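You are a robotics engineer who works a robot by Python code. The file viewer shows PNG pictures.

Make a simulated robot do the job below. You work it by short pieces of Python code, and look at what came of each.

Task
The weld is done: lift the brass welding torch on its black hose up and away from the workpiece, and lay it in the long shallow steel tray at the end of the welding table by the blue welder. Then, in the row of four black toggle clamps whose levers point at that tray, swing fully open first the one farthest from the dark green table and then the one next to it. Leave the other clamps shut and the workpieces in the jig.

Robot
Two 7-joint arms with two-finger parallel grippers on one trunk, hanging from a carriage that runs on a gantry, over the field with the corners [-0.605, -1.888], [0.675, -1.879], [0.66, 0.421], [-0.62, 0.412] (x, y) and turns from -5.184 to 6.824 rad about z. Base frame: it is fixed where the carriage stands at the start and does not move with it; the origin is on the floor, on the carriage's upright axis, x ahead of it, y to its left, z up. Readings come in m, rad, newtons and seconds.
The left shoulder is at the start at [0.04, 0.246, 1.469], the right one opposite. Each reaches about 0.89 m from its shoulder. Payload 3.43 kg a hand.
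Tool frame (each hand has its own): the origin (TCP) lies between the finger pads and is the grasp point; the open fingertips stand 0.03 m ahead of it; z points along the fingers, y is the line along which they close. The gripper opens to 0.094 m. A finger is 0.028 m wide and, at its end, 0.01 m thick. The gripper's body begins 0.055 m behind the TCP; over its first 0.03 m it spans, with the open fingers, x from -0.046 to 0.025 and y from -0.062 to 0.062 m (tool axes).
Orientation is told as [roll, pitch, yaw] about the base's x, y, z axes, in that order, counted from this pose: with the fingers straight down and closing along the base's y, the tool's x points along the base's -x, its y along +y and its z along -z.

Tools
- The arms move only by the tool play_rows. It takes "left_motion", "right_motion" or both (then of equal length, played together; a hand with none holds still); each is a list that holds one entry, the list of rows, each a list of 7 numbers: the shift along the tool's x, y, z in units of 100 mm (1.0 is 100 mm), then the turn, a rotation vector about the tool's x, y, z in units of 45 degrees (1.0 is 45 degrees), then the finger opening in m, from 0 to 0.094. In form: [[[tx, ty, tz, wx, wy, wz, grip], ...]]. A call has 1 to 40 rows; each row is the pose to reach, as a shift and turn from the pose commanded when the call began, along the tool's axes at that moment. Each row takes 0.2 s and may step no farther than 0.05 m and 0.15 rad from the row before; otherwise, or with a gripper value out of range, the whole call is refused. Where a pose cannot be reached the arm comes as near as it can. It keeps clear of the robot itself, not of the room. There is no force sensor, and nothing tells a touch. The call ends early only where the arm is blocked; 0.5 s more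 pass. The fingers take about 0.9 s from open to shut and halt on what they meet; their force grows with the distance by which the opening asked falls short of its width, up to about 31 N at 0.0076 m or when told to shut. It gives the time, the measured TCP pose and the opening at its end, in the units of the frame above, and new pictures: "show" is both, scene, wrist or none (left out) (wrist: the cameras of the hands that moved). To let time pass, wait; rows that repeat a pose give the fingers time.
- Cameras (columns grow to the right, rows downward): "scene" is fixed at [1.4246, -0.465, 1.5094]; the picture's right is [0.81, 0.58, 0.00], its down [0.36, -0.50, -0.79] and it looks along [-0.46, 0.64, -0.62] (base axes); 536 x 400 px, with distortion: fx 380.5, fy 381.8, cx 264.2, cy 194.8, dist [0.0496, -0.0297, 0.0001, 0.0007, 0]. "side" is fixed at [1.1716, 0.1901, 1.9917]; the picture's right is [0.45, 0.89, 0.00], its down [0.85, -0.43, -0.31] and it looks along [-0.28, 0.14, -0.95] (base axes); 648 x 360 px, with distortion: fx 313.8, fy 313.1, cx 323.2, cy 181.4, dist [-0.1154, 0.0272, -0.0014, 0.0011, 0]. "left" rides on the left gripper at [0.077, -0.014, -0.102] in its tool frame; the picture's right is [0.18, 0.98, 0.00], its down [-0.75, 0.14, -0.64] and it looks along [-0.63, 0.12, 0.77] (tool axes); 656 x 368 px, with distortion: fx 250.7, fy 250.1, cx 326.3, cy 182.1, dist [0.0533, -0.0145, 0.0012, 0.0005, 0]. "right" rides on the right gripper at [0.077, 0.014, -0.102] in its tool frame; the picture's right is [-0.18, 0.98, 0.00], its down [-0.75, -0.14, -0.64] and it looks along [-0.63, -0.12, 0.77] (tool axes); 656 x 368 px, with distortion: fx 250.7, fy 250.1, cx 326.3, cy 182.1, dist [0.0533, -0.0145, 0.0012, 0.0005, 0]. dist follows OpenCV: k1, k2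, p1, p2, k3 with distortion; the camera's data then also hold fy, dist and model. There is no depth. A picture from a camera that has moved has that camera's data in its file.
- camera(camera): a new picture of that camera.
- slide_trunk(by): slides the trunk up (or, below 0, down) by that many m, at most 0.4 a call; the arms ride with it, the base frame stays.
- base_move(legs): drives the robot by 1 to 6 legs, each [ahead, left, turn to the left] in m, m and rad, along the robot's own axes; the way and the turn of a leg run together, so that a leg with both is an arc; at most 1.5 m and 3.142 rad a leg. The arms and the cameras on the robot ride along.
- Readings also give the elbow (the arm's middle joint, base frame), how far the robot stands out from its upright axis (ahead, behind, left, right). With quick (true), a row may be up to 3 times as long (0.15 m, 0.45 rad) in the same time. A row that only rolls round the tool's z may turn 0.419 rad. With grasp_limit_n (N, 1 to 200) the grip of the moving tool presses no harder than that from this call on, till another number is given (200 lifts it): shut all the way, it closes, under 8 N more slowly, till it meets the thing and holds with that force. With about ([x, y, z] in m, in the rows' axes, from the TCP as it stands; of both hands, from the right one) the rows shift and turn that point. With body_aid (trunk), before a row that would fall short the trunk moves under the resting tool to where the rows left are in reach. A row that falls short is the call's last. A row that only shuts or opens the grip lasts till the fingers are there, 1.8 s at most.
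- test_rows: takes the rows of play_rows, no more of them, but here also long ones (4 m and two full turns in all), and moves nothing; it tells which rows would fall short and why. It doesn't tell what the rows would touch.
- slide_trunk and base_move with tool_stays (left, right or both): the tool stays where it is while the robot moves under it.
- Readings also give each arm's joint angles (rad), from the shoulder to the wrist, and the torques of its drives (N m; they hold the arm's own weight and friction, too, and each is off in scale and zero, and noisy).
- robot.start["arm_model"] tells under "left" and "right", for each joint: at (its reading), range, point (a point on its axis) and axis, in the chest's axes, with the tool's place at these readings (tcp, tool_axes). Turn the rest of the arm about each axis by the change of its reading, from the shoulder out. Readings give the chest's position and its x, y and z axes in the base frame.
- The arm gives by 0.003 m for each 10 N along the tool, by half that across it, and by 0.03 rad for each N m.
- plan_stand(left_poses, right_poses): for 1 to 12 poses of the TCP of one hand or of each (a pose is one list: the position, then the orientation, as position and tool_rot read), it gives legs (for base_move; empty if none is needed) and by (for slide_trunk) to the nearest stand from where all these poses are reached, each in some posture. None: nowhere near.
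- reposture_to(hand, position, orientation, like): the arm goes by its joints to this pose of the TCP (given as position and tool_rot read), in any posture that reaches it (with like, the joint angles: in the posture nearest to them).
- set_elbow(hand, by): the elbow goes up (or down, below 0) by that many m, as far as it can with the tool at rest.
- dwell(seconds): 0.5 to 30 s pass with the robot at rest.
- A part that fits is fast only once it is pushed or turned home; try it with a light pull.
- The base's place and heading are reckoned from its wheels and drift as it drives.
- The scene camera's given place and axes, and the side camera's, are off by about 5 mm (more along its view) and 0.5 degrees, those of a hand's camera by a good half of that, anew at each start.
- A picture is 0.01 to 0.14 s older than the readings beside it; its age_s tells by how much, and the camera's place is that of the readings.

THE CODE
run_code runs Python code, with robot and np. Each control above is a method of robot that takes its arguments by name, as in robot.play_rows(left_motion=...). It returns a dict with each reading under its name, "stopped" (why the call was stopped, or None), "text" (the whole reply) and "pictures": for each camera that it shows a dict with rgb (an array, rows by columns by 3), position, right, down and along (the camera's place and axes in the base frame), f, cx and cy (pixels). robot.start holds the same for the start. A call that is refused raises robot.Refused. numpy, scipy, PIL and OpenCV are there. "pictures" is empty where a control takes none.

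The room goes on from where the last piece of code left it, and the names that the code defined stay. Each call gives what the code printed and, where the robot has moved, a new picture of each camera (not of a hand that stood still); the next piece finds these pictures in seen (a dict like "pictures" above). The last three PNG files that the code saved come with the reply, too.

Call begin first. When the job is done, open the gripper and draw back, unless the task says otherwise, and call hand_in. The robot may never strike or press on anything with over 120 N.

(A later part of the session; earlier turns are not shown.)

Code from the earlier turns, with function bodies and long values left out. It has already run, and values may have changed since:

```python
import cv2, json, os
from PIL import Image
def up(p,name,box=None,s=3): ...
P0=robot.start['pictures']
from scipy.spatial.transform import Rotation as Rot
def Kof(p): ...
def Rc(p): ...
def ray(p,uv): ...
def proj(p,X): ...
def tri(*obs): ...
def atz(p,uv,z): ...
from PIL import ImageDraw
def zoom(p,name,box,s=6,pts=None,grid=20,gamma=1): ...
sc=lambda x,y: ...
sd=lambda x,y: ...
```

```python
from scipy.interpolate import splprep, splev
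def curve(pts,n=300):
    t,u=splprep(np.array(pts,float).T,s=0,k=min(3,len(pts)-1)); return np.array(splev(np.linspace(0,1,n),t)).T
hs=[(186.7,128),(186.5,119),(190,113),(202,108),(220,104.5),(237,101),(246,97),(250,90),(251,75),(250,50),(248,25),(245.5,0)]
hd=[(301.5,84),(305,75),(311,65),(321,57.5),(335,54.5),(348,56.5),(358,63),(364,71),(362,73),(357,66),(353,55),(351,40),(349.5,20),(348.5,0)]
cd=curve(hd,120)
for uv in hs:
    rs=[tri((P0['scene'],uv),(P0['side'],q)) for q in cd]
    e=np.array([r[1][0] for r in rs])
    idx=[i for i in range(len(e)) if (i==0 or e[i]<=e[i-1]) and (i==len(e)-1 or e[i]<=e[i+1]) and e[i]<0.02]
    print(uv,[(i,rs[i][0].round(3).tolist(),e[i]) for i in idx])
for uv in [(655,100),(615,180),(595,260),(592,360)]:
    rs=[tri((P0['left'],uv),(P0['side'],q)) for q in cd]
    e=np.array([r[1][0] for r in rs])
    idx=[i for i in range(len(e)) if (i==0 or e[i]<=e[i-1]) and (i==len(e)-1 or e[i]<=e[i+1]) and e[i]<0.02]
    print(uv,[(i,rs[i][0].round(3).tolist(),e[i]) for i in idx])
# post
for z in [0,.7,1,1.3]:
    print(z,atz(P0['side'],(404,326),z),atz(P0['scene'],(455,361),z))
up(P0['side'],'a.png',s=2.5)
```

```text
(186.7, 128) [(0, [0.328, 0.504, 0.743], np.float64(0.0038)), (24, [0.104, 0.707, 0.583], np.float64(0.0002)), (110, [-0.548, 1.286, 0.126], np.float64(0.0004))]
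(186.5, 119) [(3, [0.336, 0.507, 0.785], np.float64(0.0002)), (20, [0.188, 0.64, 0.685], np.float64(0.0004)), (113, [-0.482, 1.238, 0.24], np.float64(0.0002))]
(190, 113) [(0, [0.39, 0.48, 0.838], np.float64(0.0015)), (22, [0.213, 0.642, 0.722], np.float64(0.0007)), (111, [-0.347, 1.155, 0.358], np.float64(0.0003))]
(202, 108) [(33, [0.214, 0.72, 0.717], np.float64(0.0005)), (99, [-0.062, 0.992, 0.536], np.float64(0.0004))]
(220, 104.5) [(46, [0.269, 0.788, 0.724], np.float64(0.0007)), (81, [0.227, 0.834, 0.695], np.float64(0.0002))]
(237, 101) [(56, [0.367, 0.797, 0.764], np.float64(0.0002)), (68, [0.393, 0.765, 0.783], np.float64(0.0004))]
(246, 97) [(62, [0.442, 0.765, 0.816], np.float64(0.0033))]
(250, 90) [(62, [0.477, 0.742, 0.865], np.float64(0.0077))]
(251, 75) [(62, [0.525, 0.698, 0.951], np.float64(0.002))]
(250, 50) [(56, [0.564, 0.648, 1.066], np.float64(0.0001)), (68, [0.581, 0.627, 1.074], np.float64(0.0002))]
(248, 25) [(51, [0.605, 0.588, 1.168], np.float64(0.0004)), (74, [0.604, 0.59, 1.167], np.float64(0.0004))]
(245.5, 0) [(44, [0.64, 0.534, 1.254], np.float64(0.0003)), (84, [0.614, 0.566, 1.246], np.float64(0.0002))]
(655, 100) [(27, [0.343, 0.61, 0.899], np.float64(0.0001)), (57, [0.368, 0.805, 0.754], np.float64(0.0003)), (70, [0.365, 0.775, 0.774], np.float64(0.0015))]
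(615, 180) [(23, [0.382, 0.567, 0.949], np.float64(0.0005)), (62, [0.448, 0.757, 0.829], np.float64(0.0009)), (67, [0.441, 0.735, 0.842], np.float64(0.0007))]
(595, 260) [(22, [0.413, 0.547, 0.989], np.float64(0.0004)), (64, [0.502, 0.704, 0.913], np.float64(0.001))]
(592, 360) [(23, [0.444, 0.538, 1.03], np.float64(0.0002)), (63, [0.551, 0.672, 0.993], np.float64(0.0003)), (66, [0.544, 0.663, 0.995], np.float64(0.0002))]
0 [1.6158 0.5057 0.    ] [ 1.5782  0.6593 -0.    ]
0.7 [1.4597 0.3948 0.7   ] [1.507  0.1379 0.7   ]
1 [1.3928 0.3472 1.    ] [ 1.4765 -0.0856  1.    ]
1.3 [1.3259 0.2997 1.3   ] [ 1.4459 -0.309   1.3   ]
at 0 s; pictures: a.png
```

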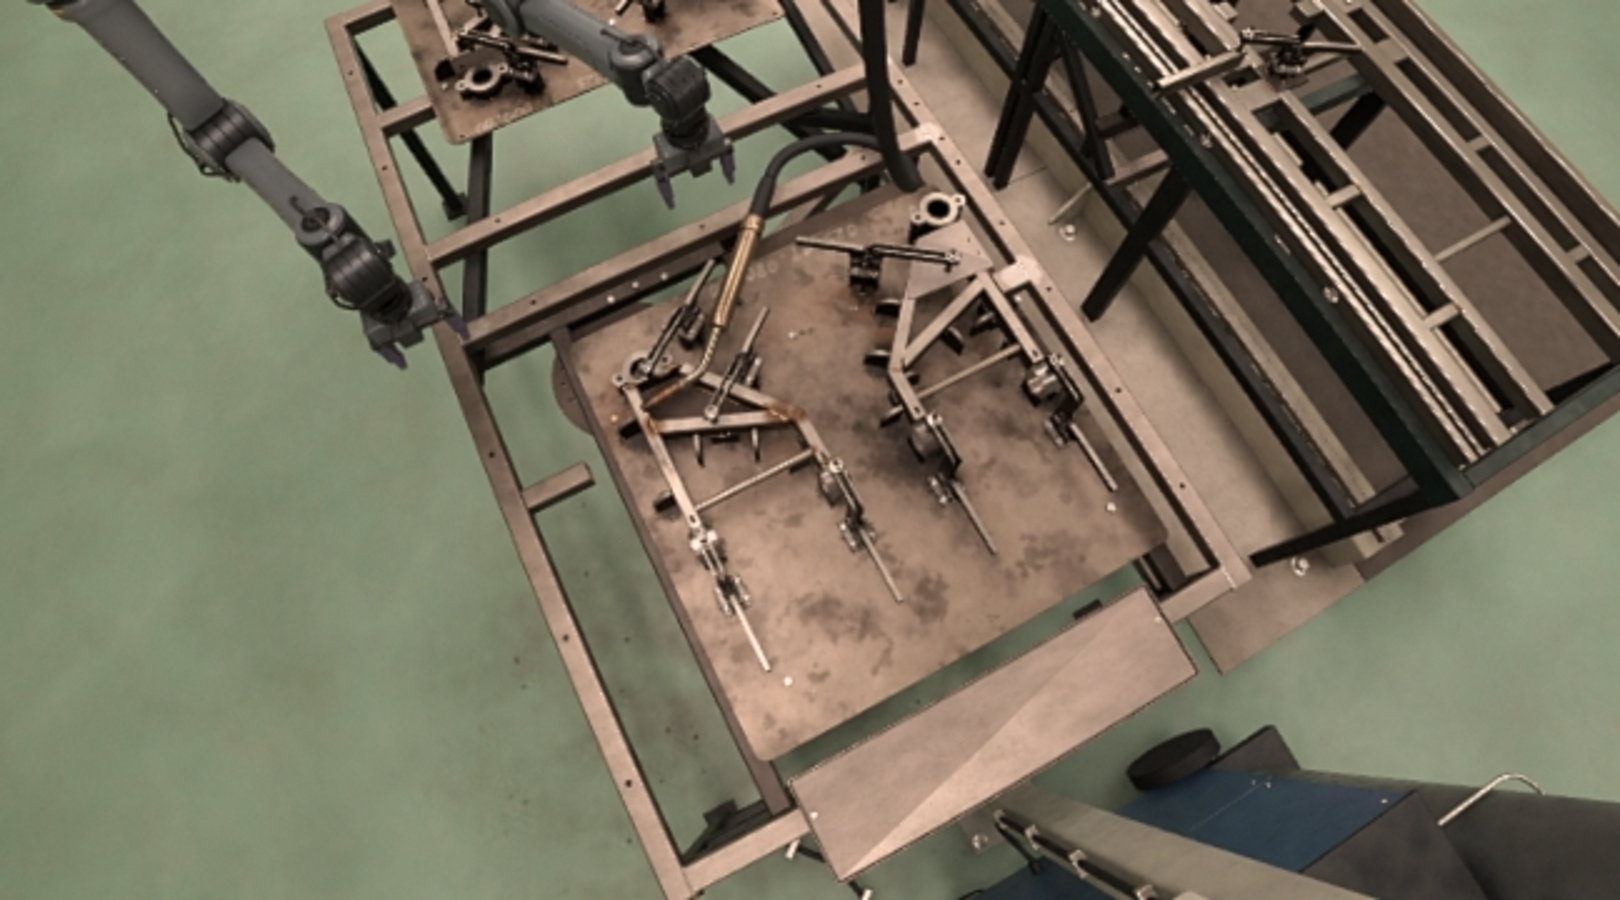

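```python
R0=np.diag([-1.,1,-1])
def Rof(rpy): return Rot.from_euler('xyz',rpy).as_matrix()@R0
def rpyof(R): return Rot.from_matrix(R@R0).as_euler('xyz')
def D(*a): return Rof(np.radians(a))
S={'last':robot.start}
G={'left':0.094,'right':0.094}
def pose(h,r=None):
    r=r or S['last']; return np.array(r[h+'_position']),Rof(r[h+'_tool_rot'])
def brief(r,hands=('left','right')):
    S['last']=r
    print('t',r['t'],'stopped',r['stopped'],'base',r.get('robot x, y, heading'),'chest',r.get('chest position'))
    for h in hands:
        if h+'_position' in r:
            print(' ',h,r[h+'_position'],np.degrees(r[h+'_tool_rot']).round(1),'op',r[h+'_opening'],'\n    q',r[h+'_joint angles'],'tq',r[h+'_joint torques'],'elb',r[h+'_elbow'])
def interp(p0,Ra,wps,step=0.03,astep=0.1):
    out=[]
    for p,R in wps:
        p=np.array(p,float); rv=Rot.from_matrix(Ra.T@R).as_rotvec()
        n=max(1,int(np.ceil(max(np.linalg.norm(p-p0)/step,np.linalg.norm(rv)/astep))))
        for i in range(1,n+1):
            out.append((p0+(p-p0)*i/n,Ra@Rot.from_rotvec(rv*i/n).as_matrix()))
        p0,Ra=p,R
    return out
def torows(p0,Ra,ps,g):
    return [list(map(float,np.r_[Ra.T@(p-p0)*10,Rot.from_matrix(Ra.T@R).as_rotvec()/(np.pi/4),g])) for p,R in ps]
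def test(h,wps,step=0.048,astep=.14):
    p0,Ra=pose(h); ps=interp(p0,Ra,wps,step,astep)
    if len(ps)>40: ps=[(np.array(p,float),R) for p,R in wps]
    r=robot.test_rows(**{h+'_motion':[torows(p0,Ra,ps,G[h])]}); print(r['text']); return r
def go(h,wps,g=None,step=0.03,astep=0.1,show='none',quiet=False,**kw):
    if g is not None: G[h]=g
    p0,Ra=pose(h); ps=interp(p0,Ra,wps,step,astep)
    while ps:
        ch,ps=ps[:40],ps[40:]
        p0,Ra=pose(h)
        k=dict(kw)
        if show!='none' and not ps: k['show']=show
        r=robot.play_rows(**{h+'_motion':[torows(p0,Ra,ch,G[h])]},**k); S['last']=r
        err=np.linalg.norm(pose(h)[0]-ch[-1][0])
        if r['stopped'] or err>0.015:
            print('!!',err,r['text']); break
    if not quiet: brief(r,(h,))
    return r
def grip(h,g,n=3,**kw):
    G[h]=g; r=robot.play_rows(**{h+'_motion':[[[0,0,0,0,0,0,g]]*n]},**kw); brief(r,(h,)); return r
def cam(c): return robot.camera(camera=c)['pictures'][c]
test('right',[((0.56,-0.1,1.2),D(0,-100,25))])
```

```text
every row is in reach
at 0 s; pictures: scene, side
```

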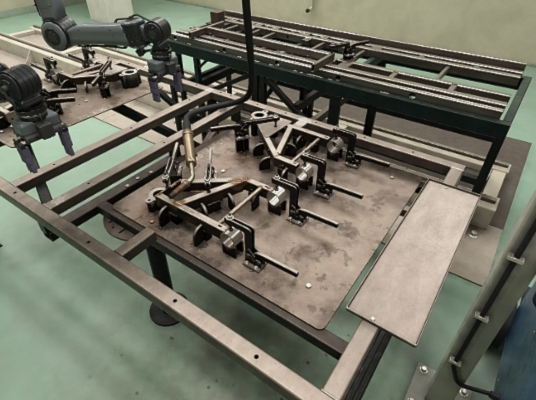

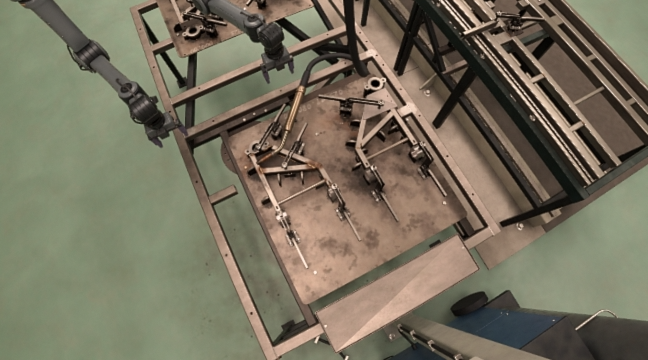

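```python
r=go('right',[((0.56,-0.1,1.2),D(0,-100,25))])
U1=cam('right'); up(U1,'a.png',s=2)
```

```text
t 4.1 stopped None base [-0.0001, -0.001, -0.001] chest [0.0001, -0.0004, 1.4688]
  right [0.5607, -0.1007, 1.2004] [ 179.5  -79.9 -154.5] op 0.0942 
    q [-0.058, 0.188, -0.288, 1.866, -0.105, 0.012, 0.185] tq [12.39, -0.26, 3.44, 6.92, 0.17, 1.63, 0.08] elb [0.0544, -0.3009, 1.1344]
at 4 s; pictures: scene, right, side, a.png
```

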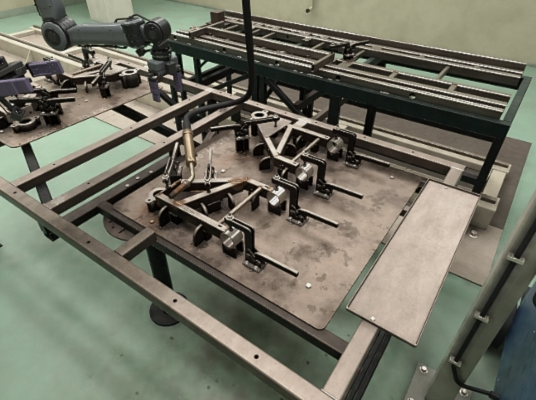

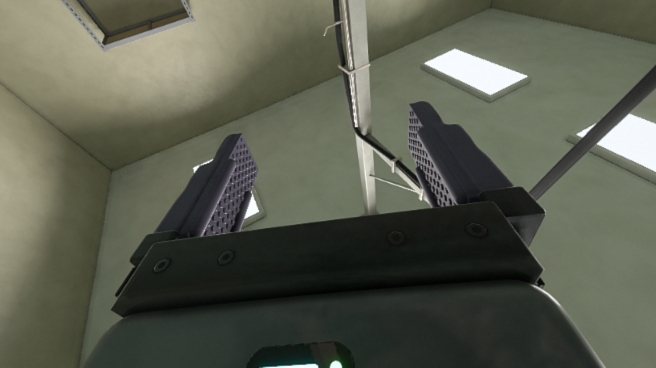

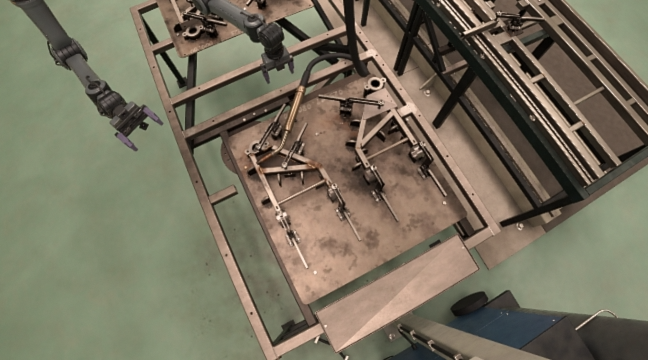

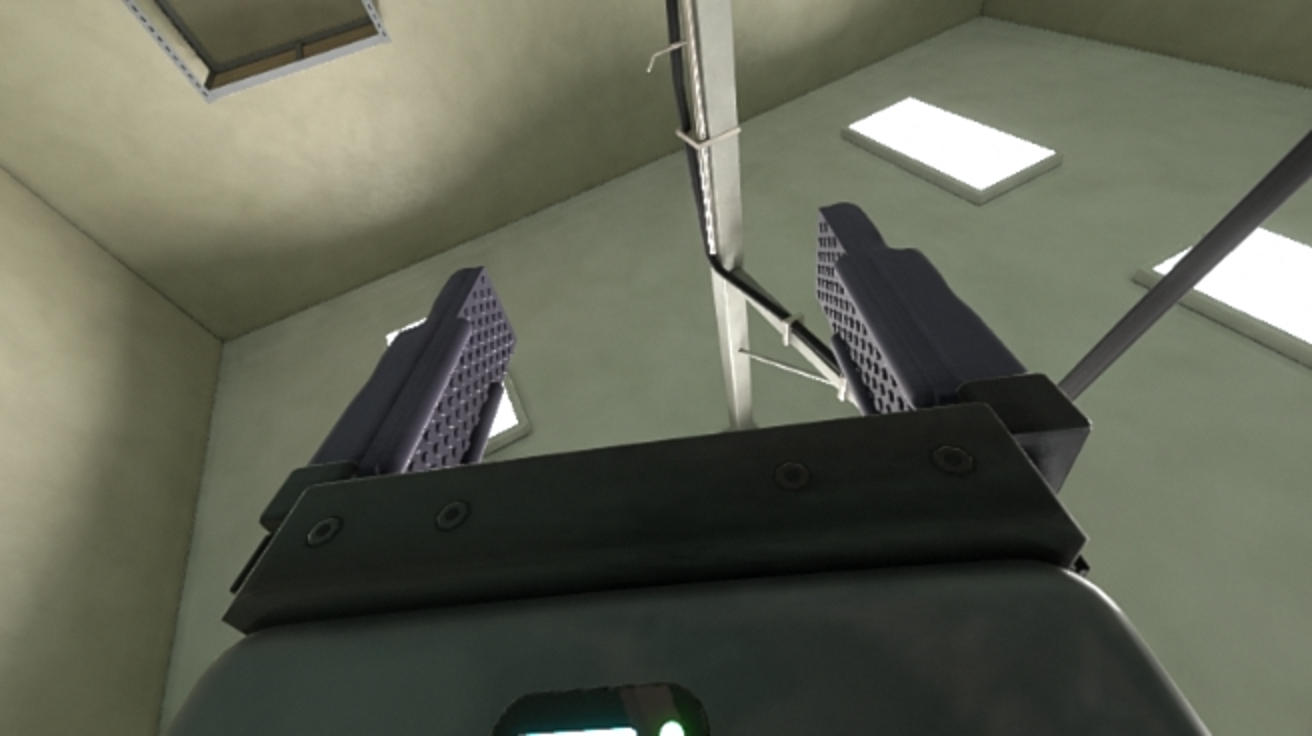

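```python
r=go('right',[((0.52,-0.1,1.25),D(0,-125,42))])
U2=cam('right'); zoom(U2,'a.png',(0,0,656,368),2,grid=50)
r=go('right',[((0.68,-0.25,1.3),D(0,-120,62))])
U3=cam('right'); zoom(U3,'b.png',(0,0,656,368),2,grid=50)
```

```text
t 5.9 stopped None base [-0.0001, -0.001, -0.001] chest [0.0001, -0.0003, 1.4688]
  right [0.5201, -0.0998, 1.2505] [-179.9  -55.  -138.1] op 0.0942 
    q [-0.017, 0.257, -0.271, 1.765, -0.255, 0.595, 0.321] tq [14.2, 0.1, 4.08, 6.66, 0.38, 1.47, -0.06] elb [0.067, -0.324, 1.137]
t 7.9 stopped None base [-0.0001, -0.001, -0.001] chest [0.0, -0.0002, 1.4688]
  right [0.678, -0.2524, 1.2994] [ 179.7  -59.8 -117.7] op 0.0942 
    q [0.712, 0.541, -0.424, 0.96, -0.618, 1.066, 0.62] tq [27.54, 5.17, 8.92, 4.97, 0.57, 1.26, 0.08] elb [0.2567, -0.411, 1.2633]
at 8 s; pictures: scene, right, side, a.png, b.png
```

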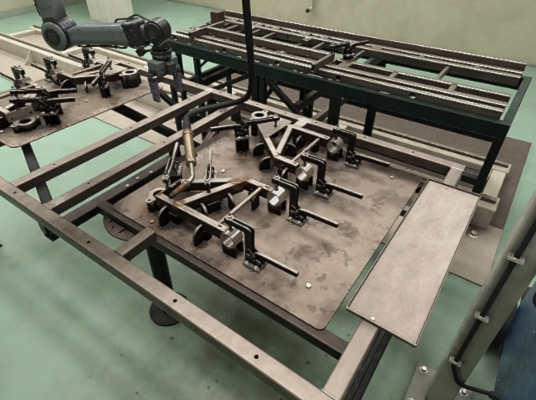

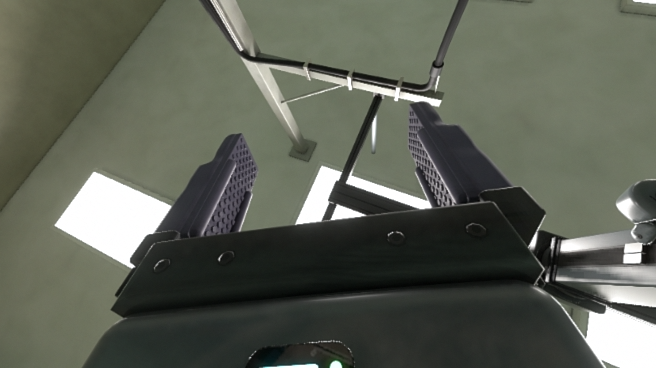

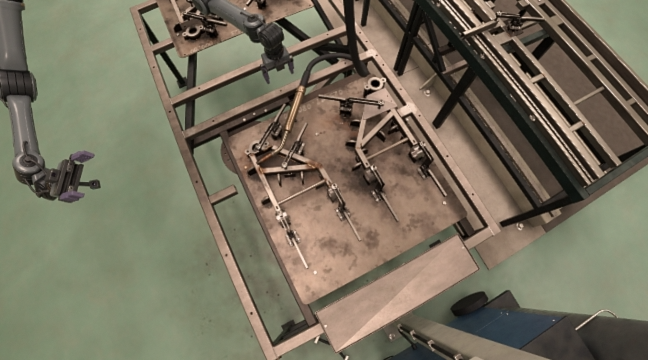

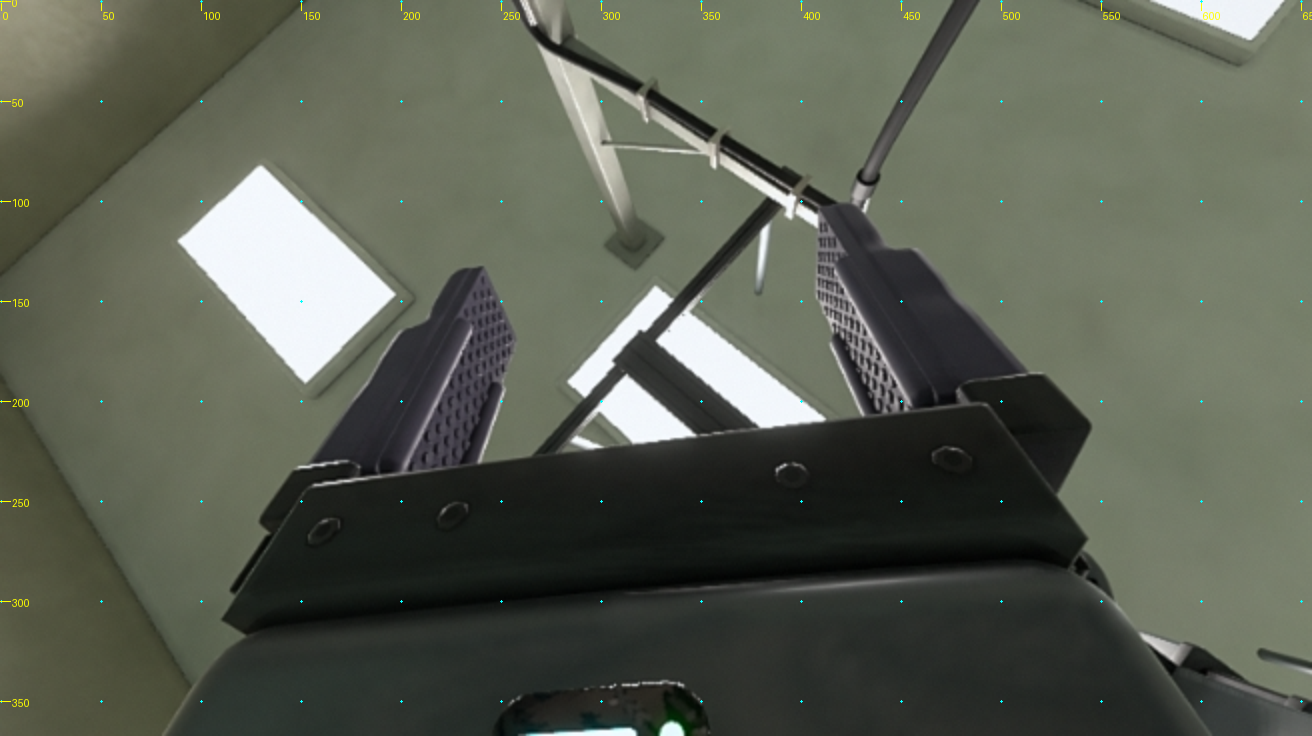

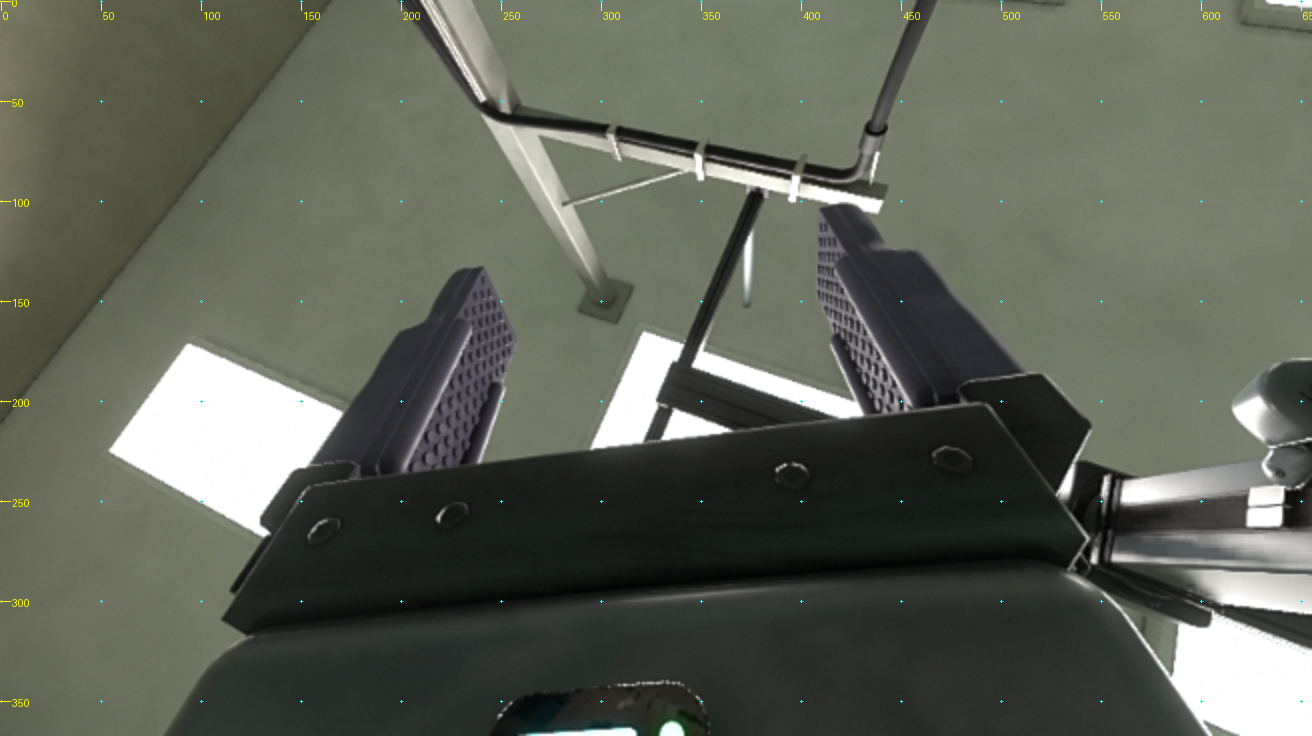

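```python
print('collar',tri((U2,(434,88)),(U3,(437.5,65))))
print('strap3',tri((U2,(398,97)),(U3,(397.5,89))))
print('strap2',tri((U2,(357,74)),(U3,(349,81)),(U1,(421,194))))
print('strap1',tri((U2,(323,51)),(U3,(306,71)),(U1,(395,166))))
print('corner',tri((U2,(272,21)),(U3,(245,56)),(U1,(357,131))))
print('ceil',tri((U2,(316,122)),(U3,(302,150))))
def curvematch(pa,uv,pb,pts):
    c=np.linspace(pts[0],pts[1],200); rs=[tri((pa,uv),(pb,q)) for q in c]; i=np.argmin([r[1][0] for r in rs]); return i,rs[i]
print(curvematch(U3,(461,3),U2,[(434,88),(482,0)]))
print(curvematch(U2,(481,2),U1,[(655,75),(535,195)]))
print(curvematch(U3,(461,3),U1,[(655,75),(535,195)]))
```

```text
collar (array([0.6575, 0.4734, 1.9675]), [0.0016, 0.0016])
strap3 (array([0.7832, 0.4647, 2.1238]), [0.0024, 0.0024])
strap2 (array([0.9964, 0.4426, 2.115 ]), [0.0029, 0.0067, 0.0068])
strap1 (array([1.2366, 0.4726, 2.1517]), [0.0041, 0.0089, 0.0051])
corner (array([1.5265, 0.421 , 2.0789]), [0.0168, 0.0107, 0.0061])
ceil (array([1.5467, 0.4567, 3.1919]), [0.0129, 0.0129])
(np.int64(119), (array([0.6525, 0.5086, 1.7683]), [0.0, 0.0]))
(np.int64(143), (array([ 0.1957, -1.1958,  0.1873]), [0.0002, 0.0002]))
(np.int64(189), (array([0.6524, 0.5095, 1.769 ]), [0.0, 0.0]))
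at 8 s; pictures: none, as the robot has not moved
```

```python
r=go('right',[((0.48,-0.3,1.22),D(0,-65,0))],step=.04,astep=.13)
r=robot.slide_trunk(by=-0.15,tool_stays='left'); brief(r)
r=go('left',[((0.40,0.42,0.93),D(0,0,-42))])
L1=cam('left'); zoom(L1,'a.png',(150,0,500,240),4)
```

```text
t 10.6 stopped None base [-0.0001, -0.001, -0.001] chest [0.0008, 0.0003, 1.4696]
  right [0.4798, -0.2961, 1.2228] [ -0.3 -64.9   0.1] op 0.0942 
    q [-0.274, 0.567, 0.028, 2.374, -0.19, -0.937, 0.71] tq [7.72, 4.87, 7.37, 5.39, 0.81, 1.33, 0.03] elb [-0.0085, -0.4295, 1.1894]
t 11.1 stopped None base [-0.0001, -0.001, -0.001] chest [0.0007, 0.0002, 1.4695]
  left [0.3911, 0.3876, 0.9746] [0. 0. 0.] op 0.0939 
    q [-0.038, -0.023, 0.396, 1.798, -0.037, -1.752, -0.361] tq [6.91, 4.61, -1.35, 8.96, 0.03, 0.02, -0.04] elb [0.0561, 0.2494, 1.1296]
  right [0.4808, -0.2972, 1.2196] [ -0.3 -64.9   0. ] op 0.0942 
    q [-0.276, 0.567, 0.028, 2.372, -0.185, -0.932, 0.705] tq [7.46, 4.37, 6.98, 5.23, 0.83, 1.34, -0.06] elb [-0.0064, -0.4302, 1.1888]
t 13.1 stopped None base [-0.0001, -0.001, -0.001] chest [0.0008, 0.0002, 1.4696]
  left [0.3981, 0.4196, 0.9286] [  0.2   0.  -42.2] op 0.0939 
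    q [0.028, -0.003, 0.536, 1.6, -0.361, -1.625, -0.908] tq [6.83, 7.08, -1.08, 8.98, 0.04, 0.08, -0.06] elb [0.0774, 0.2612, 1.1317]
at 13 s; pictures: scene, right, left, side, a.png
```

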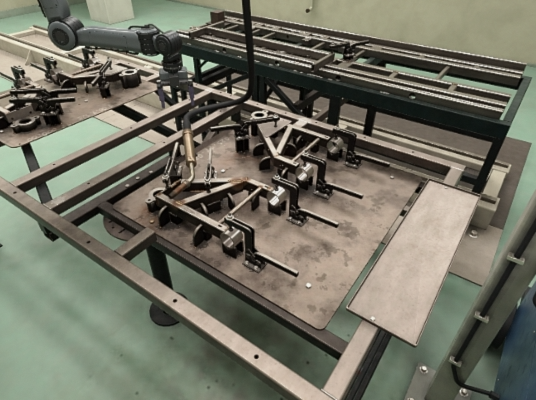

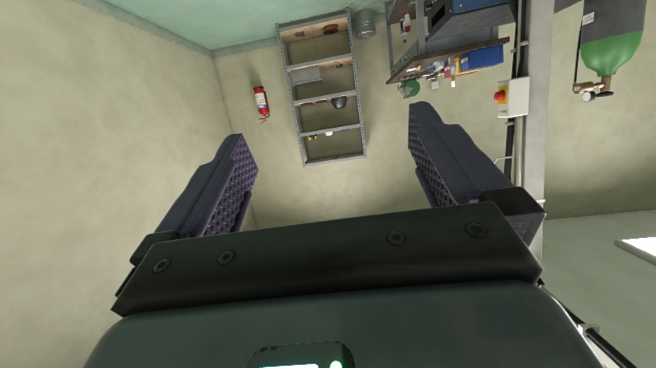

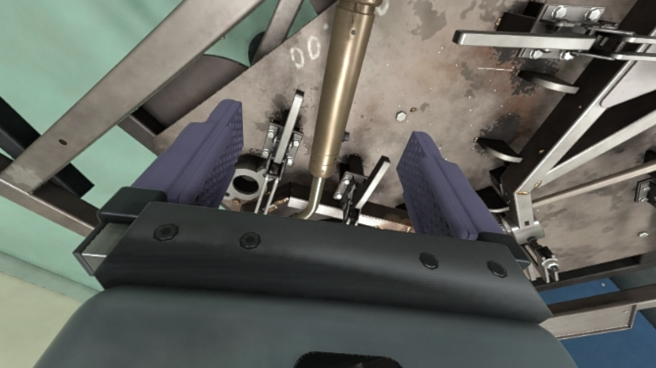

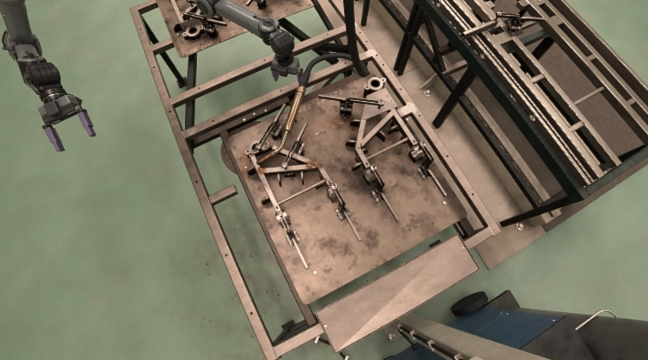

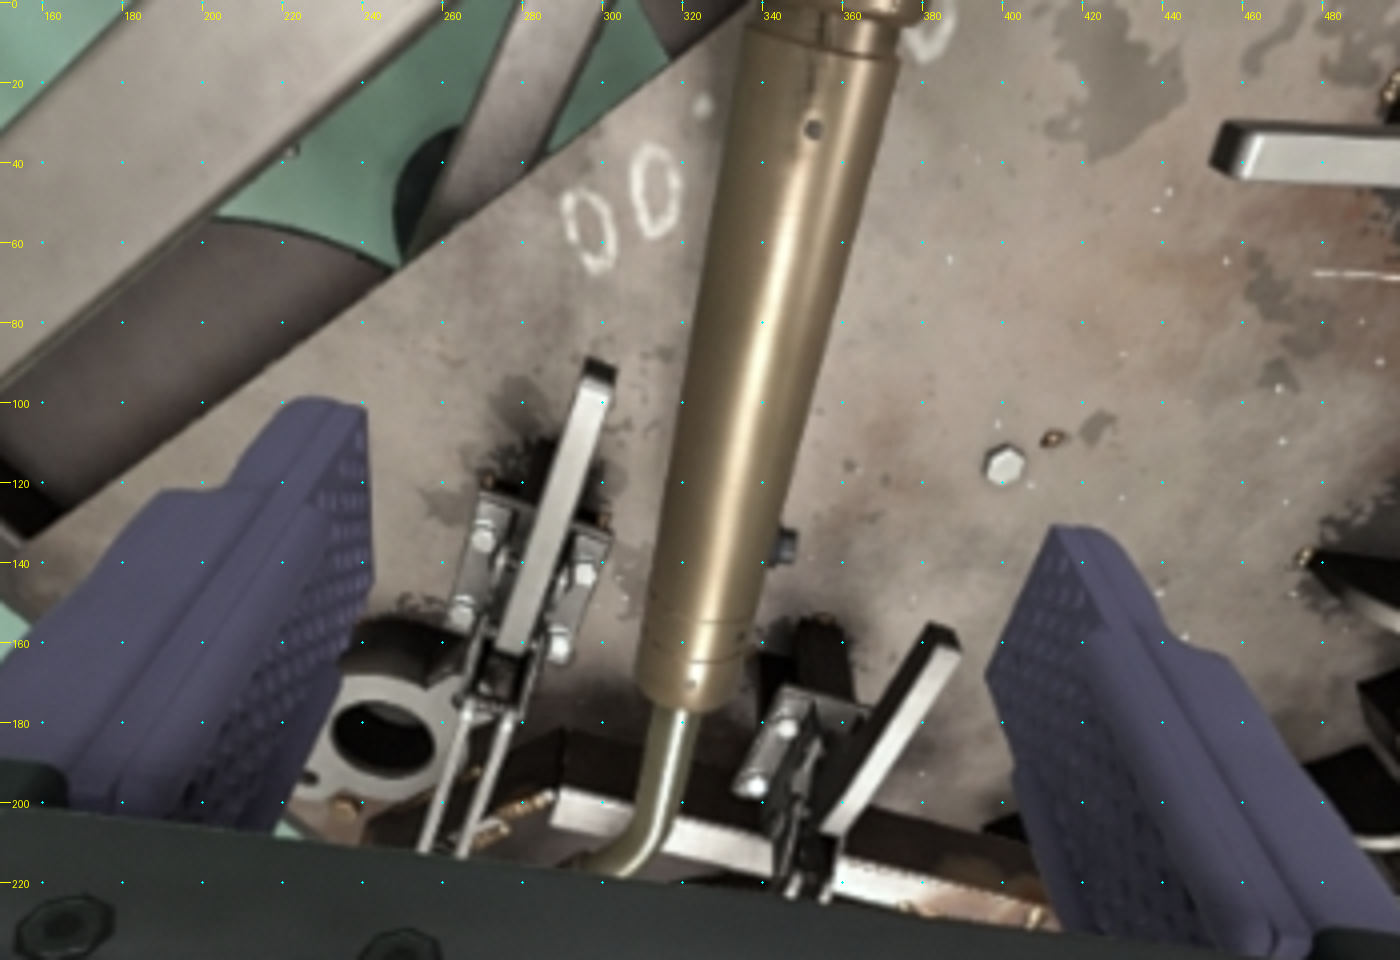

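```python
r=robot.slide_trunk(by=-0.12,tool_stays='left'); print(r['text']); S['last']=r
Lp=P0['left']
print('dot',tri((Lp,(384.7,62.7)),(L1,(352.7,31.7))))
print('dot2',tri((Lp,(282,138.5)),(L1,(322.3,170.3))))
print('button',tri((Lp,(318,126)),(L1,(345.5,136))))
print('bolt',tri((Lp,(351.7,138.3)),(L1,(400.7,115.7))))
print('lever a',tri((Lp,(318.5,70)),(L1,(299,95))))
print('lever b',tri((Lp,(335,164)),(L1,(386,162))))
```

```text
t: 15.6
left_position: [0.3984, 0.4201, 0.9302]
left_tool_rot: [0.002, 0.0, -0.732]
left_opening: 0.0939
left_joint angles: [0.124, -0.082, 0.609, 1.892, -0.367, -1.969, -0.995]
left_joint torques: [8.24, 5.87, -2.25, 8.38, 0.04, 0.11, -0.01]
left_elbow: [0.106, 0.2377, 1.0151]
right_position: [0.4798, -0.2965, 1.1016]
right_tool_rot: [-0.005, -1.135, 0.0]
right_opening: 0.0942
right_joint angles: [-0.274, 0.567, 0.03, 2.374, -0.192, -0.935, 0.712]
right_joint torques: [8.38, 4.93, 7.1, 5.2, 0.83, 1.31, -0.04]
right_elbow: [-0.0074, -0.4276, 1.066]
trunk travel left (down, up): [-0.502, 0.279]
robot x, y, heading: [-0.0001, -0.001, -0.001]
stands out: [0.514, 0.094, 0.481, 0.507]
chest position: [0.0012, 0.0009, 1.3483]
chest axes: [[1.0, 0.0, 0.0001], [0.0, 1.0, -0.0001], [-0.0001, 0.0001, 1.0]]
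dot (array([0.3871, 0.4597, 0.7374]), [0.0001, 0.0001])
dot2 (array([0.5187, 0.3412, 0.7379]), [0.0006, 0.0006])
button (array([0.4974, 0.393 , 0.7183]), [0.0002, 0.0002])
bolt (array([0.5649, 0.4722, 0.618 ]), [0.0009, 0.0009])
lever a (array([0.4075, 0.3797, 0.7483]), [0.0004, 0.0004])
lever b (array([0.5402, 0.4282, 0.7544]), [0.0013, 0.0013])
at 16 s; pictures: scene, right, side
```

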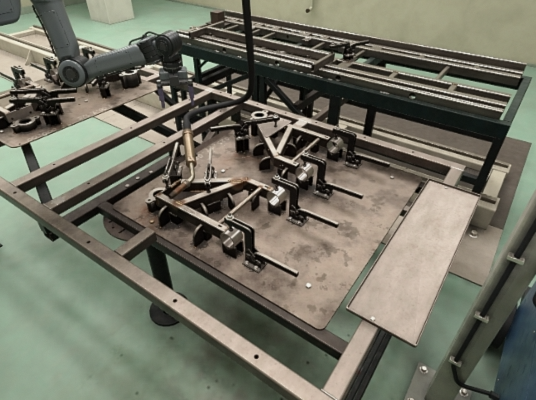

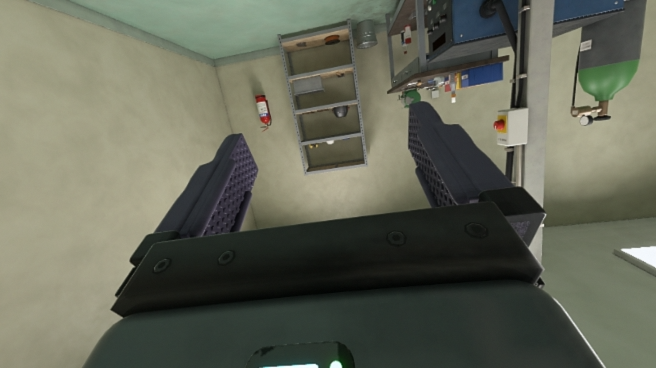

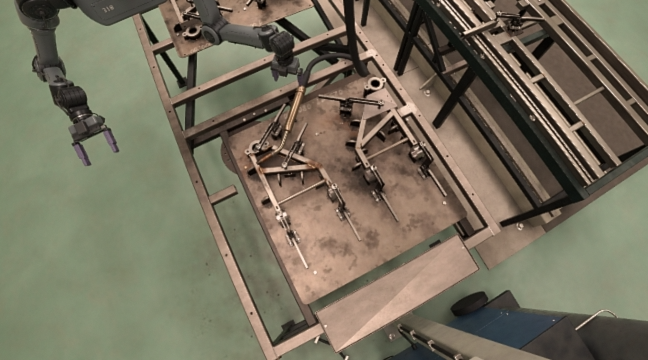

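```python
r=go('left',[((0.40,0.32,0.91),D(0,0,-42))],g=0.094)
L2=cam('left'); zoom(L2,'a.png',(230,0,580,240),4)
r=go('left',[((0.36,0.53,0.90),D(0,0,-42))],g=0.094)
L3=cam('left'); zoom(L3,'b.png',(120,0,470,240),4)
```

```text
t 16.9 stopped None base [-0.0001, -0.001, -0.001] chest [0.0012, 0.001, 1.3483]
  left [0.4, 0.3196, 0.911] [  0.2   0.1 -41.9] op 0.0939 
    q [-0.002, -0.129, 0.354, 1.95, -0.368, -1.923, -0.744] tq [7.76, 0.27, -2.13, 8.59, 0.11, 0.04, -0.06] elb [0.0688, 0.2121, 1.01]
t 18.9 stopped None base [-0.0001, -0.001, -0.001] chest [0.0011, 0.0008, 1.3483]
  left [0.3598, 0.5288, 0.8968] [ -0.3  -0.3 -42.2] op 0.0939 
    q [0.168, 0.023, 0.869, 1.717, -0.38, -1.868, -1.234] tq [7.3, 11.51, -2.2, 9.0, 0.05, 0.12, -0.01] elb [0.1143, 0.2766, 1.0189]
at 19 s; pictures: scene, left, side, a.png, b.png
```

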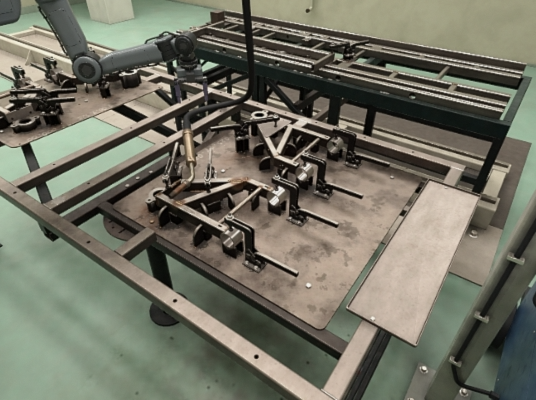

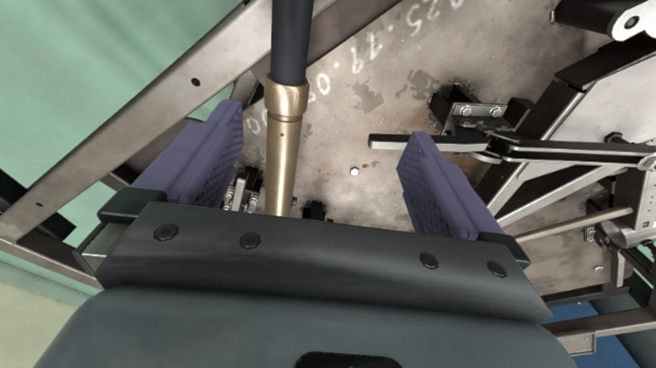

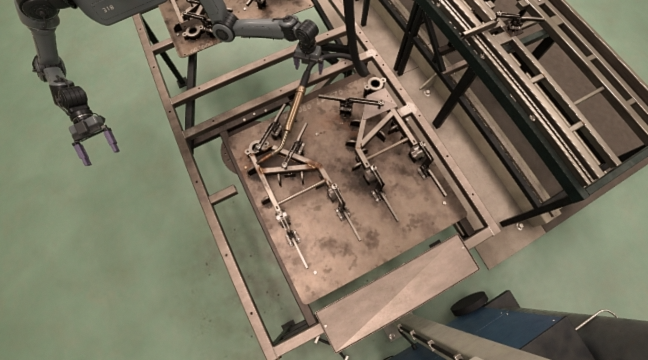

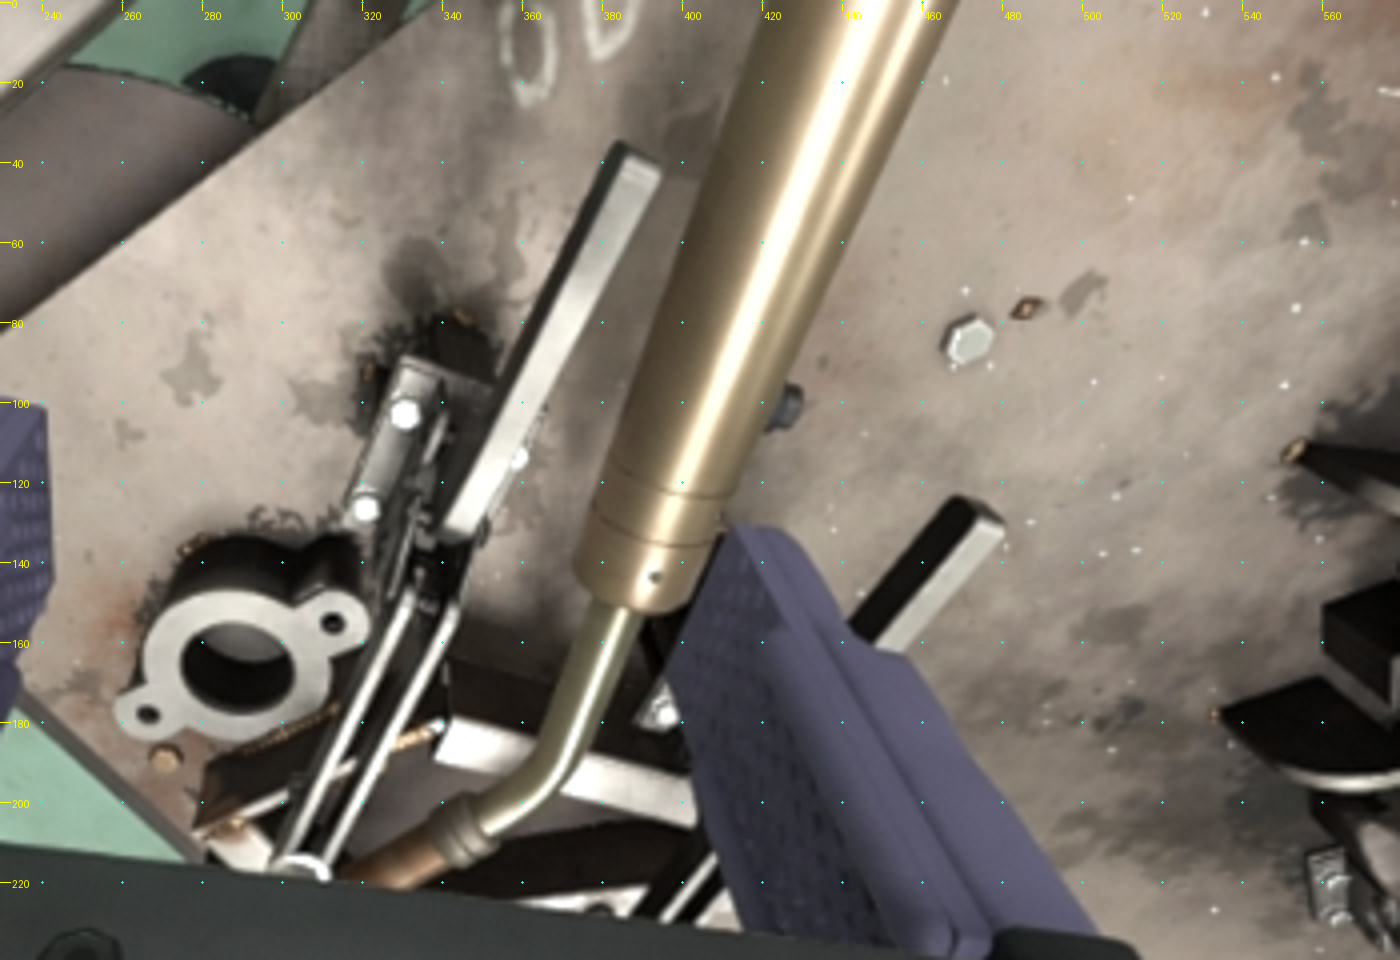

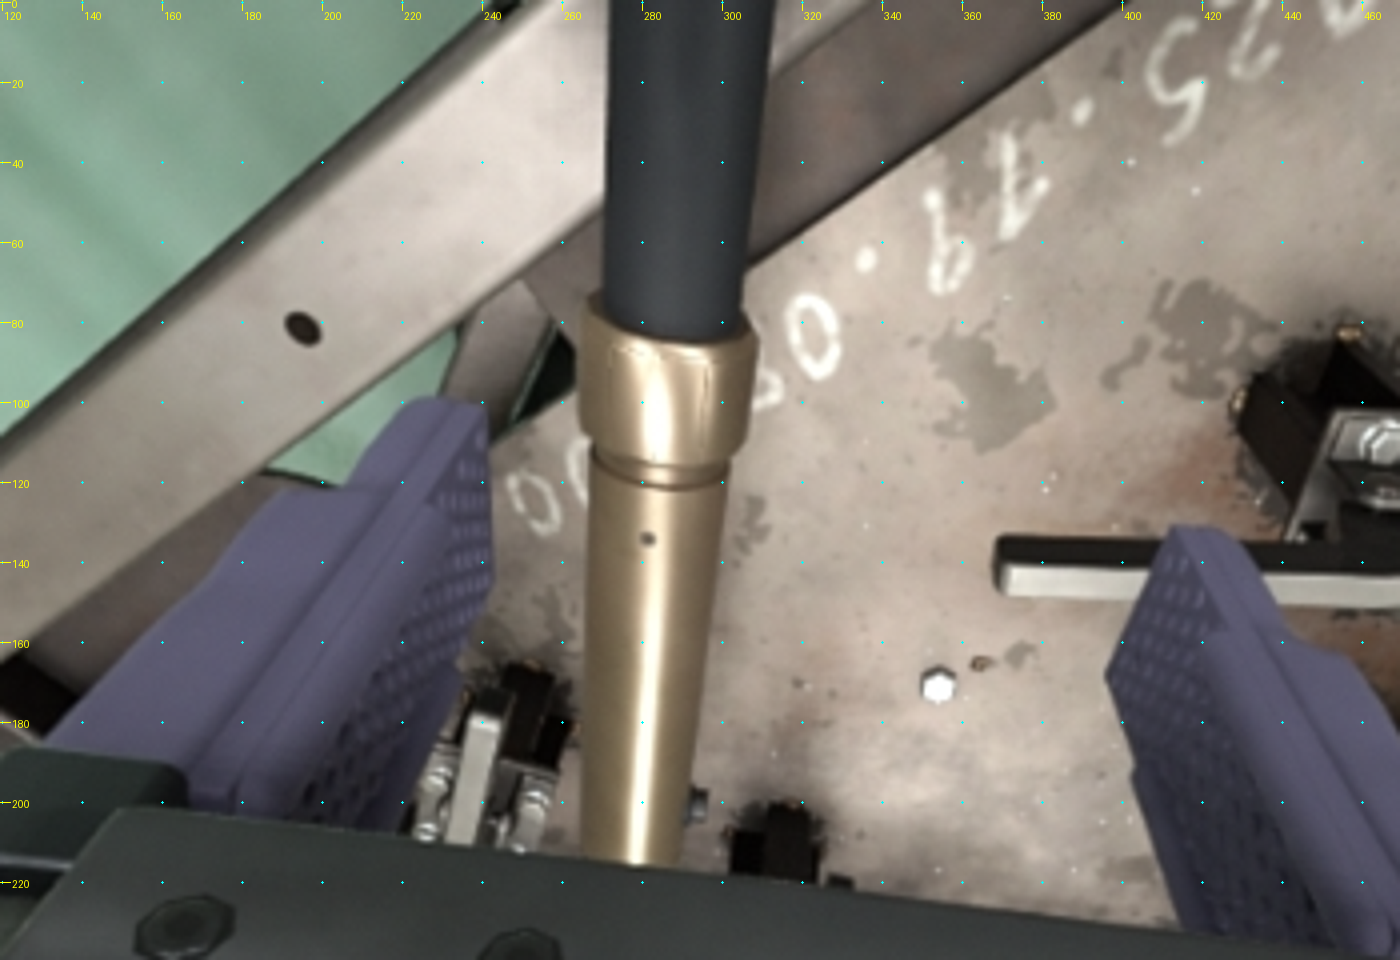

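```python
from scipy.optimize import least_squares
print('dot',tri((Lp,(384.7,62.7)),(L1,(352.7,31.7)),(L3,(281.5,134))))
print('dot2',tri((Lp,(282,138.5)),(L1,(322.3,170.3)),(L2,(393.2,143.7))))
print('button',tri((Lp,(318,126)),(L1,(345.5,136)),(L2,(425.5,101)),(L3,(293.5,200.7))))
print('bolt',tri((Lp,(351.7,138.3)),(L1,(400.7,115.7)),(L2,(471.5,84.3)),(L3,(354,171))))
print('lever a',tri((Lp,(318.5,70)),(L1,(299,95)),(L2,(390,41)),(L3,(241,178))))
edges=[(Lp,[(384.5,36),(283,115.5),(400,65),(302,133.5)]),(L1,[(334.5,10),(311.5,150),(374,17),(338.5,150)]),(L2,[(417.5,1),(381,115),(469.5,1),(415,120)]),(L3,[(266.5,122),(265,205),(301,122),(290,208)])]
def res(x):
    a=np.array([0.387,x[0],x[1]]);b=np.array([0.519,x[2],x[3]]);u=(b-a)/np.linalg.norm(b-a);o=[]
    for p,l in edges:
        for uv in l:
            c,d=ray(p,uv);n=np.cross(d,u);n/=np.linalg.norm(n);o.append(abs(n@(a-c))-x[4])
    return o
f=least_squares(res,[.46,.725,.34,.725,.016]);print(f.x,np.array(f.fun))
```

```text
dot (array([0.3839, 0.4571, 0.7552]), [0.002, 0.0027, 0.0012])
dot2 (array([0.5129, 0.3446, 0.7476]), [0.0027, 0.0005, 0.0023])
button (array([0.4871, 0.3952, 0.7376]), [0.0033, 0.002, 0.002, 0.0007])
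bolt (array([0.5486, 0.4693, 0.6474]), [0.0036, 0.0023, 0.0018, 0.0011])
lever a (array([0.4034, 0.3821, 0.7638]), [0.0028, 0.0021, 0.0013, 0.0008])
[0.4545 0.7355 0.3368 0.7323 0.0192] [ 0.0014  0.0024 -0.0017 -0.0036 -0.0017 -0.0024  0.0021  0.0009  0.0015 -0.0019  0.0019  0.0024  0.0006 -0.     -0.0007 -0.0012]
at 19 s; pictures: none, as the robot has not moved
```

```python
Sc,Sd,Rp=P0['scene'],P0['side'],P0['right']
views={'Sc':(Sc,'scene'),'Sd':(Sd,'side'),'Lp':(Lp,'left'),'L1':(L1,'left'),'L2':(L2,'left'),'L3':(L3,'left'),'Rp':(Rp,'right')}
OB={
'dot':{'Lp':(384.7,62.7),'L1':(352.7,31.7),'L3':(281.5,134)},
'dot2':{'Lp':(282,138.5),'L1':(322.3,170.3),'L2':(393.2,143.7)},
'button':{'Lp':(318,126),'L1':(345.5,136),'L2':(425.5,101),'L3':(293.5,200.7)},
'bolt3':{'Lp':(351.7,138.3),'L1':(400.7,115.7),'L2':(471.5,84.3),'L3':(354,171),'Sc':(222.3,170.3),'Sd':(316.3,133.6)},
'spat':{'Lp':(361.5,139.5),'L1':(412.5,109),'L2':(486,76.3),'L3':(364.5,165.2)},
'gold':{'Lp':(147,106),'L2':(270.7,188.7),'Sc':(151.3,221),'Sd':(245.2,166.7),'Rp':(449.5,82.3)},
'ear1':{'Lp':(151.3,92.3),'L2':(266.5,177.7),'Sc':(148.7,199.5),'Rp':(498,51),'Sd':(247.3,151)},
'ear2':{'Lp':(214,104.3),'L2':(312.5,155),'Rp':(572.5,37.7),'Sd':(265.3,143.3)},
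'cb1':{'Lp':(256.5,76.7),'L1':(270.3,134),'L2':(330.7,102.7)},
'cb2':{'Lp':(236.5,87.7),'L1':(265,152),'L2':(321,126.7)},
'chalkdot':{'Lp':(464,57),'L3':(390,27.3)},
'chalkdot2':{'Lp':(353.5,35),'L1':(325,25.5)},
'leva':{'Lp':(318.5,70),'L1':(299,95),'L2':(390,41),'L3':(241,178)},
'railhole':{'L3':(195,81.5),'Sc':(163.6,141.8),'Sd':(280.3,90.2)},
'bolt1':{'Sc':(308,284.8),'Sd':sd(660,1089)[1]},
'bolt2':{'Sc':sc(1175,531)[1],'Sd':sd(1177,811)[1]},
'hole1':{'Sc':sc(524,902)[1],'Sd':sd(305,1020)[1]},
'hole2':{'Sc':sc(768,1070)[1],'Sd':sd(405,1253)[1]},
'traybolt1':{'Sc':sc(1118,956)[1],'Sd':sd(702,1304)[1]},
'traybolt2':{'Sc':sc(1338,563)[1],'Sd':sd(1251,991)[1]},
}
def adj(p,x):
    q=dict(p);R=Rc(p);q['position']=np.array(p['position'])+R@x[:3];R=R@Rot.from_rotvec(x[3:]).as_matrix();q['right'],q['down'],q['along']=R.T;return q
CAL={}
def bundle(views,OB,verbose=True):
    cams=['scene','side','left','right'];hv=[k for k,v in views.items() if v[1] in('left','right')];names=list(OB)
    X0=[tri(*[(views[k][0],uv) for k,uv in OB[n].items()])[0] for n in names]
    def un(x):
        c={k:x[6*i:6*i+6] for i,k in enumerate(cams)};e={k:x[24+6*i:30+6*i] for i,k in enumerate(hv)}
        V={k:adj(p,c[t]+e.get(k,0)) for k,(p,t) in views.items()};return c,e,V,x[24+6*len(hv):].reshape(-1,3)
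    def res(x):
        c,e,V,X=un(x);o=[]
        for k,v in V.items():
            ii=[i for i,n in enumerate(names) if k in OB[n]]
            if ii: o.append(((proj(v,X[ii])-np.array([OB[names[i]][k] for i in ii]))/0.5).ravel())
        for k in cams: o.append(c[k]/(np.array([.004,.004,.008,.006,.006,.006])*(1 if k in('scene','side') else .55)))
        for k in hv: o.append(e[k]/np.array([.001,.001,.001,.003,.003,.003]))
        return np.concatenate(o)
    f=least_squares(res,np.r_[np.zeros(24+6*len(hv)),np.ravel(X0)],loss='soft_l1',f_scale=2)
    c,e,V,X=un(f.x);CAL.update(c)
    if verbose:
        print(f.cost,c)
        for n,x in zip(names,X): print(n,x,{k:round(float(np.linalg.norm(proj(V[k],x)[0]-uv)),1) for k,uv in OB[n].items()})
    return V,dict(zip(names,X))
V,XP=bundle(views,OB)
edges=[(V['Lp'],edges[0][1]),(V['L1'],edges[1][1]),(V['L2'],edges[2][1]),(V['L3'],edges[3][1])]
f=least_squares(res,[.46,.725,.34,.725,.016]);print(f.x,np.array(f.fun))
```

```text
8.975786117087383 {'scene': array([ 0.0016, -0.0005,  0.0039,  0.0034,  0.0003, -0.0025]), 'side': array([-0.0002,  0.0008, -0.001 , -0.0039,  0.001 ,  0.0016]), 'left': array([-0.0001,  0.0013,  0.0047, -0.0008, -0.0008,  0.0012]), 'right': array([ 0.0005,  0.    , -0.0002, -0.0001,  0.0006, -0.0001])}
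dot [0.3868 0.4561 0.756 ] {'Lp': 0.1, 'L1': 0.1, 'L3': 0.1}
dot2 [0.5124 0.344  0.7518] {'Lp': 0.2, 'L1': 0.1, 'L2': 0.1}
button [0.4902 0.3937 0.7362] {'Lp': 0.5, 'L1': 0.1, 'L2': 0.3, 'L3': 0.4}
bolt3 [0.5523 0.4674 0.6453] {'Lp': 0.2, 'L1': 0.2, 'L2': 0.3, 'L3': 0.2, 'Sc': 0.1, 'Sd': 0.0}
spat [0.5537 0.4876 0.6411] {'Lp': 0.1, 'L1': 0.2, 'L2': 0.2, 'L3': 0.1}
gold [0.5556 0.099  0.6443] {'Lp': 0.3, 'L2': 0.1, 'Sc': 0.2, 'Sd': 0.3, 'Rp': 0.1}
ear1 [0.5072 0.1393 0.6878] {'Lp': 0.1, 'L2': 0.0, 'Sc': 0.0, 'Rp': 0.1, 'Sd': 0.1}
ear2 [0.5093 0.2287 0.688 ] {'Lp': 0.3, 'L2': 0.2, 'Rp': 0.1, 'Sd': 0.1}
cb1 [0.4447 0.2994 0.7128] {'Lp': 0.2, 'L1': 0.0, 'L2': 0.2}
cb2 [0.4662 0.2713 0.7099] {'Lp': 0.2, 'L1': 0.6, 'L2': 0.3}
chalkdot [0.3833 0.6028 0.6442] {'Lp': 0.1, 'L3': 0.1}
chalkdot2 [0.3836 0.4274 0.6407] {'Lp': 0.2, 'L1': 0.2}
leva [0.4068 0.3806 0.7623] {'Lp': 0.4, 'L1': 0.3, 'L2': 0.2, 'L3': 0.2}
railhole [0.3034 0.401  0.7219] {'L3': 0.0, 'Sc': 0.1, 'Sd': 0.1}
bolt1 [1.1202 0.1769 0.6427] {'Sc': 0.1, 'Sd': 0.1}
bolt2 [1.1145 0.8297 0.639 ] {'Sc': 0.1, 'Sd': 0.1}
hole1 [ 0.9032 -0.1141  0.7197] {'Sc': 0.1, 'Sd': 0.1}
hole2 [ 1.1528 -0.1126  0.7192] {'Sc': 0.1, 'Sd': 0.1}
traybolt1 [1.3205 0.1229 0.722 ] {'Sc': 0.0, 'Sd': 0.1}
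traybolt2 [1.3153 0.7571 0.719 ] {'Sc': 0.1, 'Sd': 0.1}
[0.4556 0.7366 0.3379 0.7309 0.019 ] [-0.0007  0.0002  0.0003 -0.0013 -0.     -0.0008  0.0003 -0.0005  0.0027 -0.0008  0.0006  0.0014 -0.0001 -0.0005 -0.0001 -0.0007]
at 19 s; pictures: none, as the robot has not moved
```

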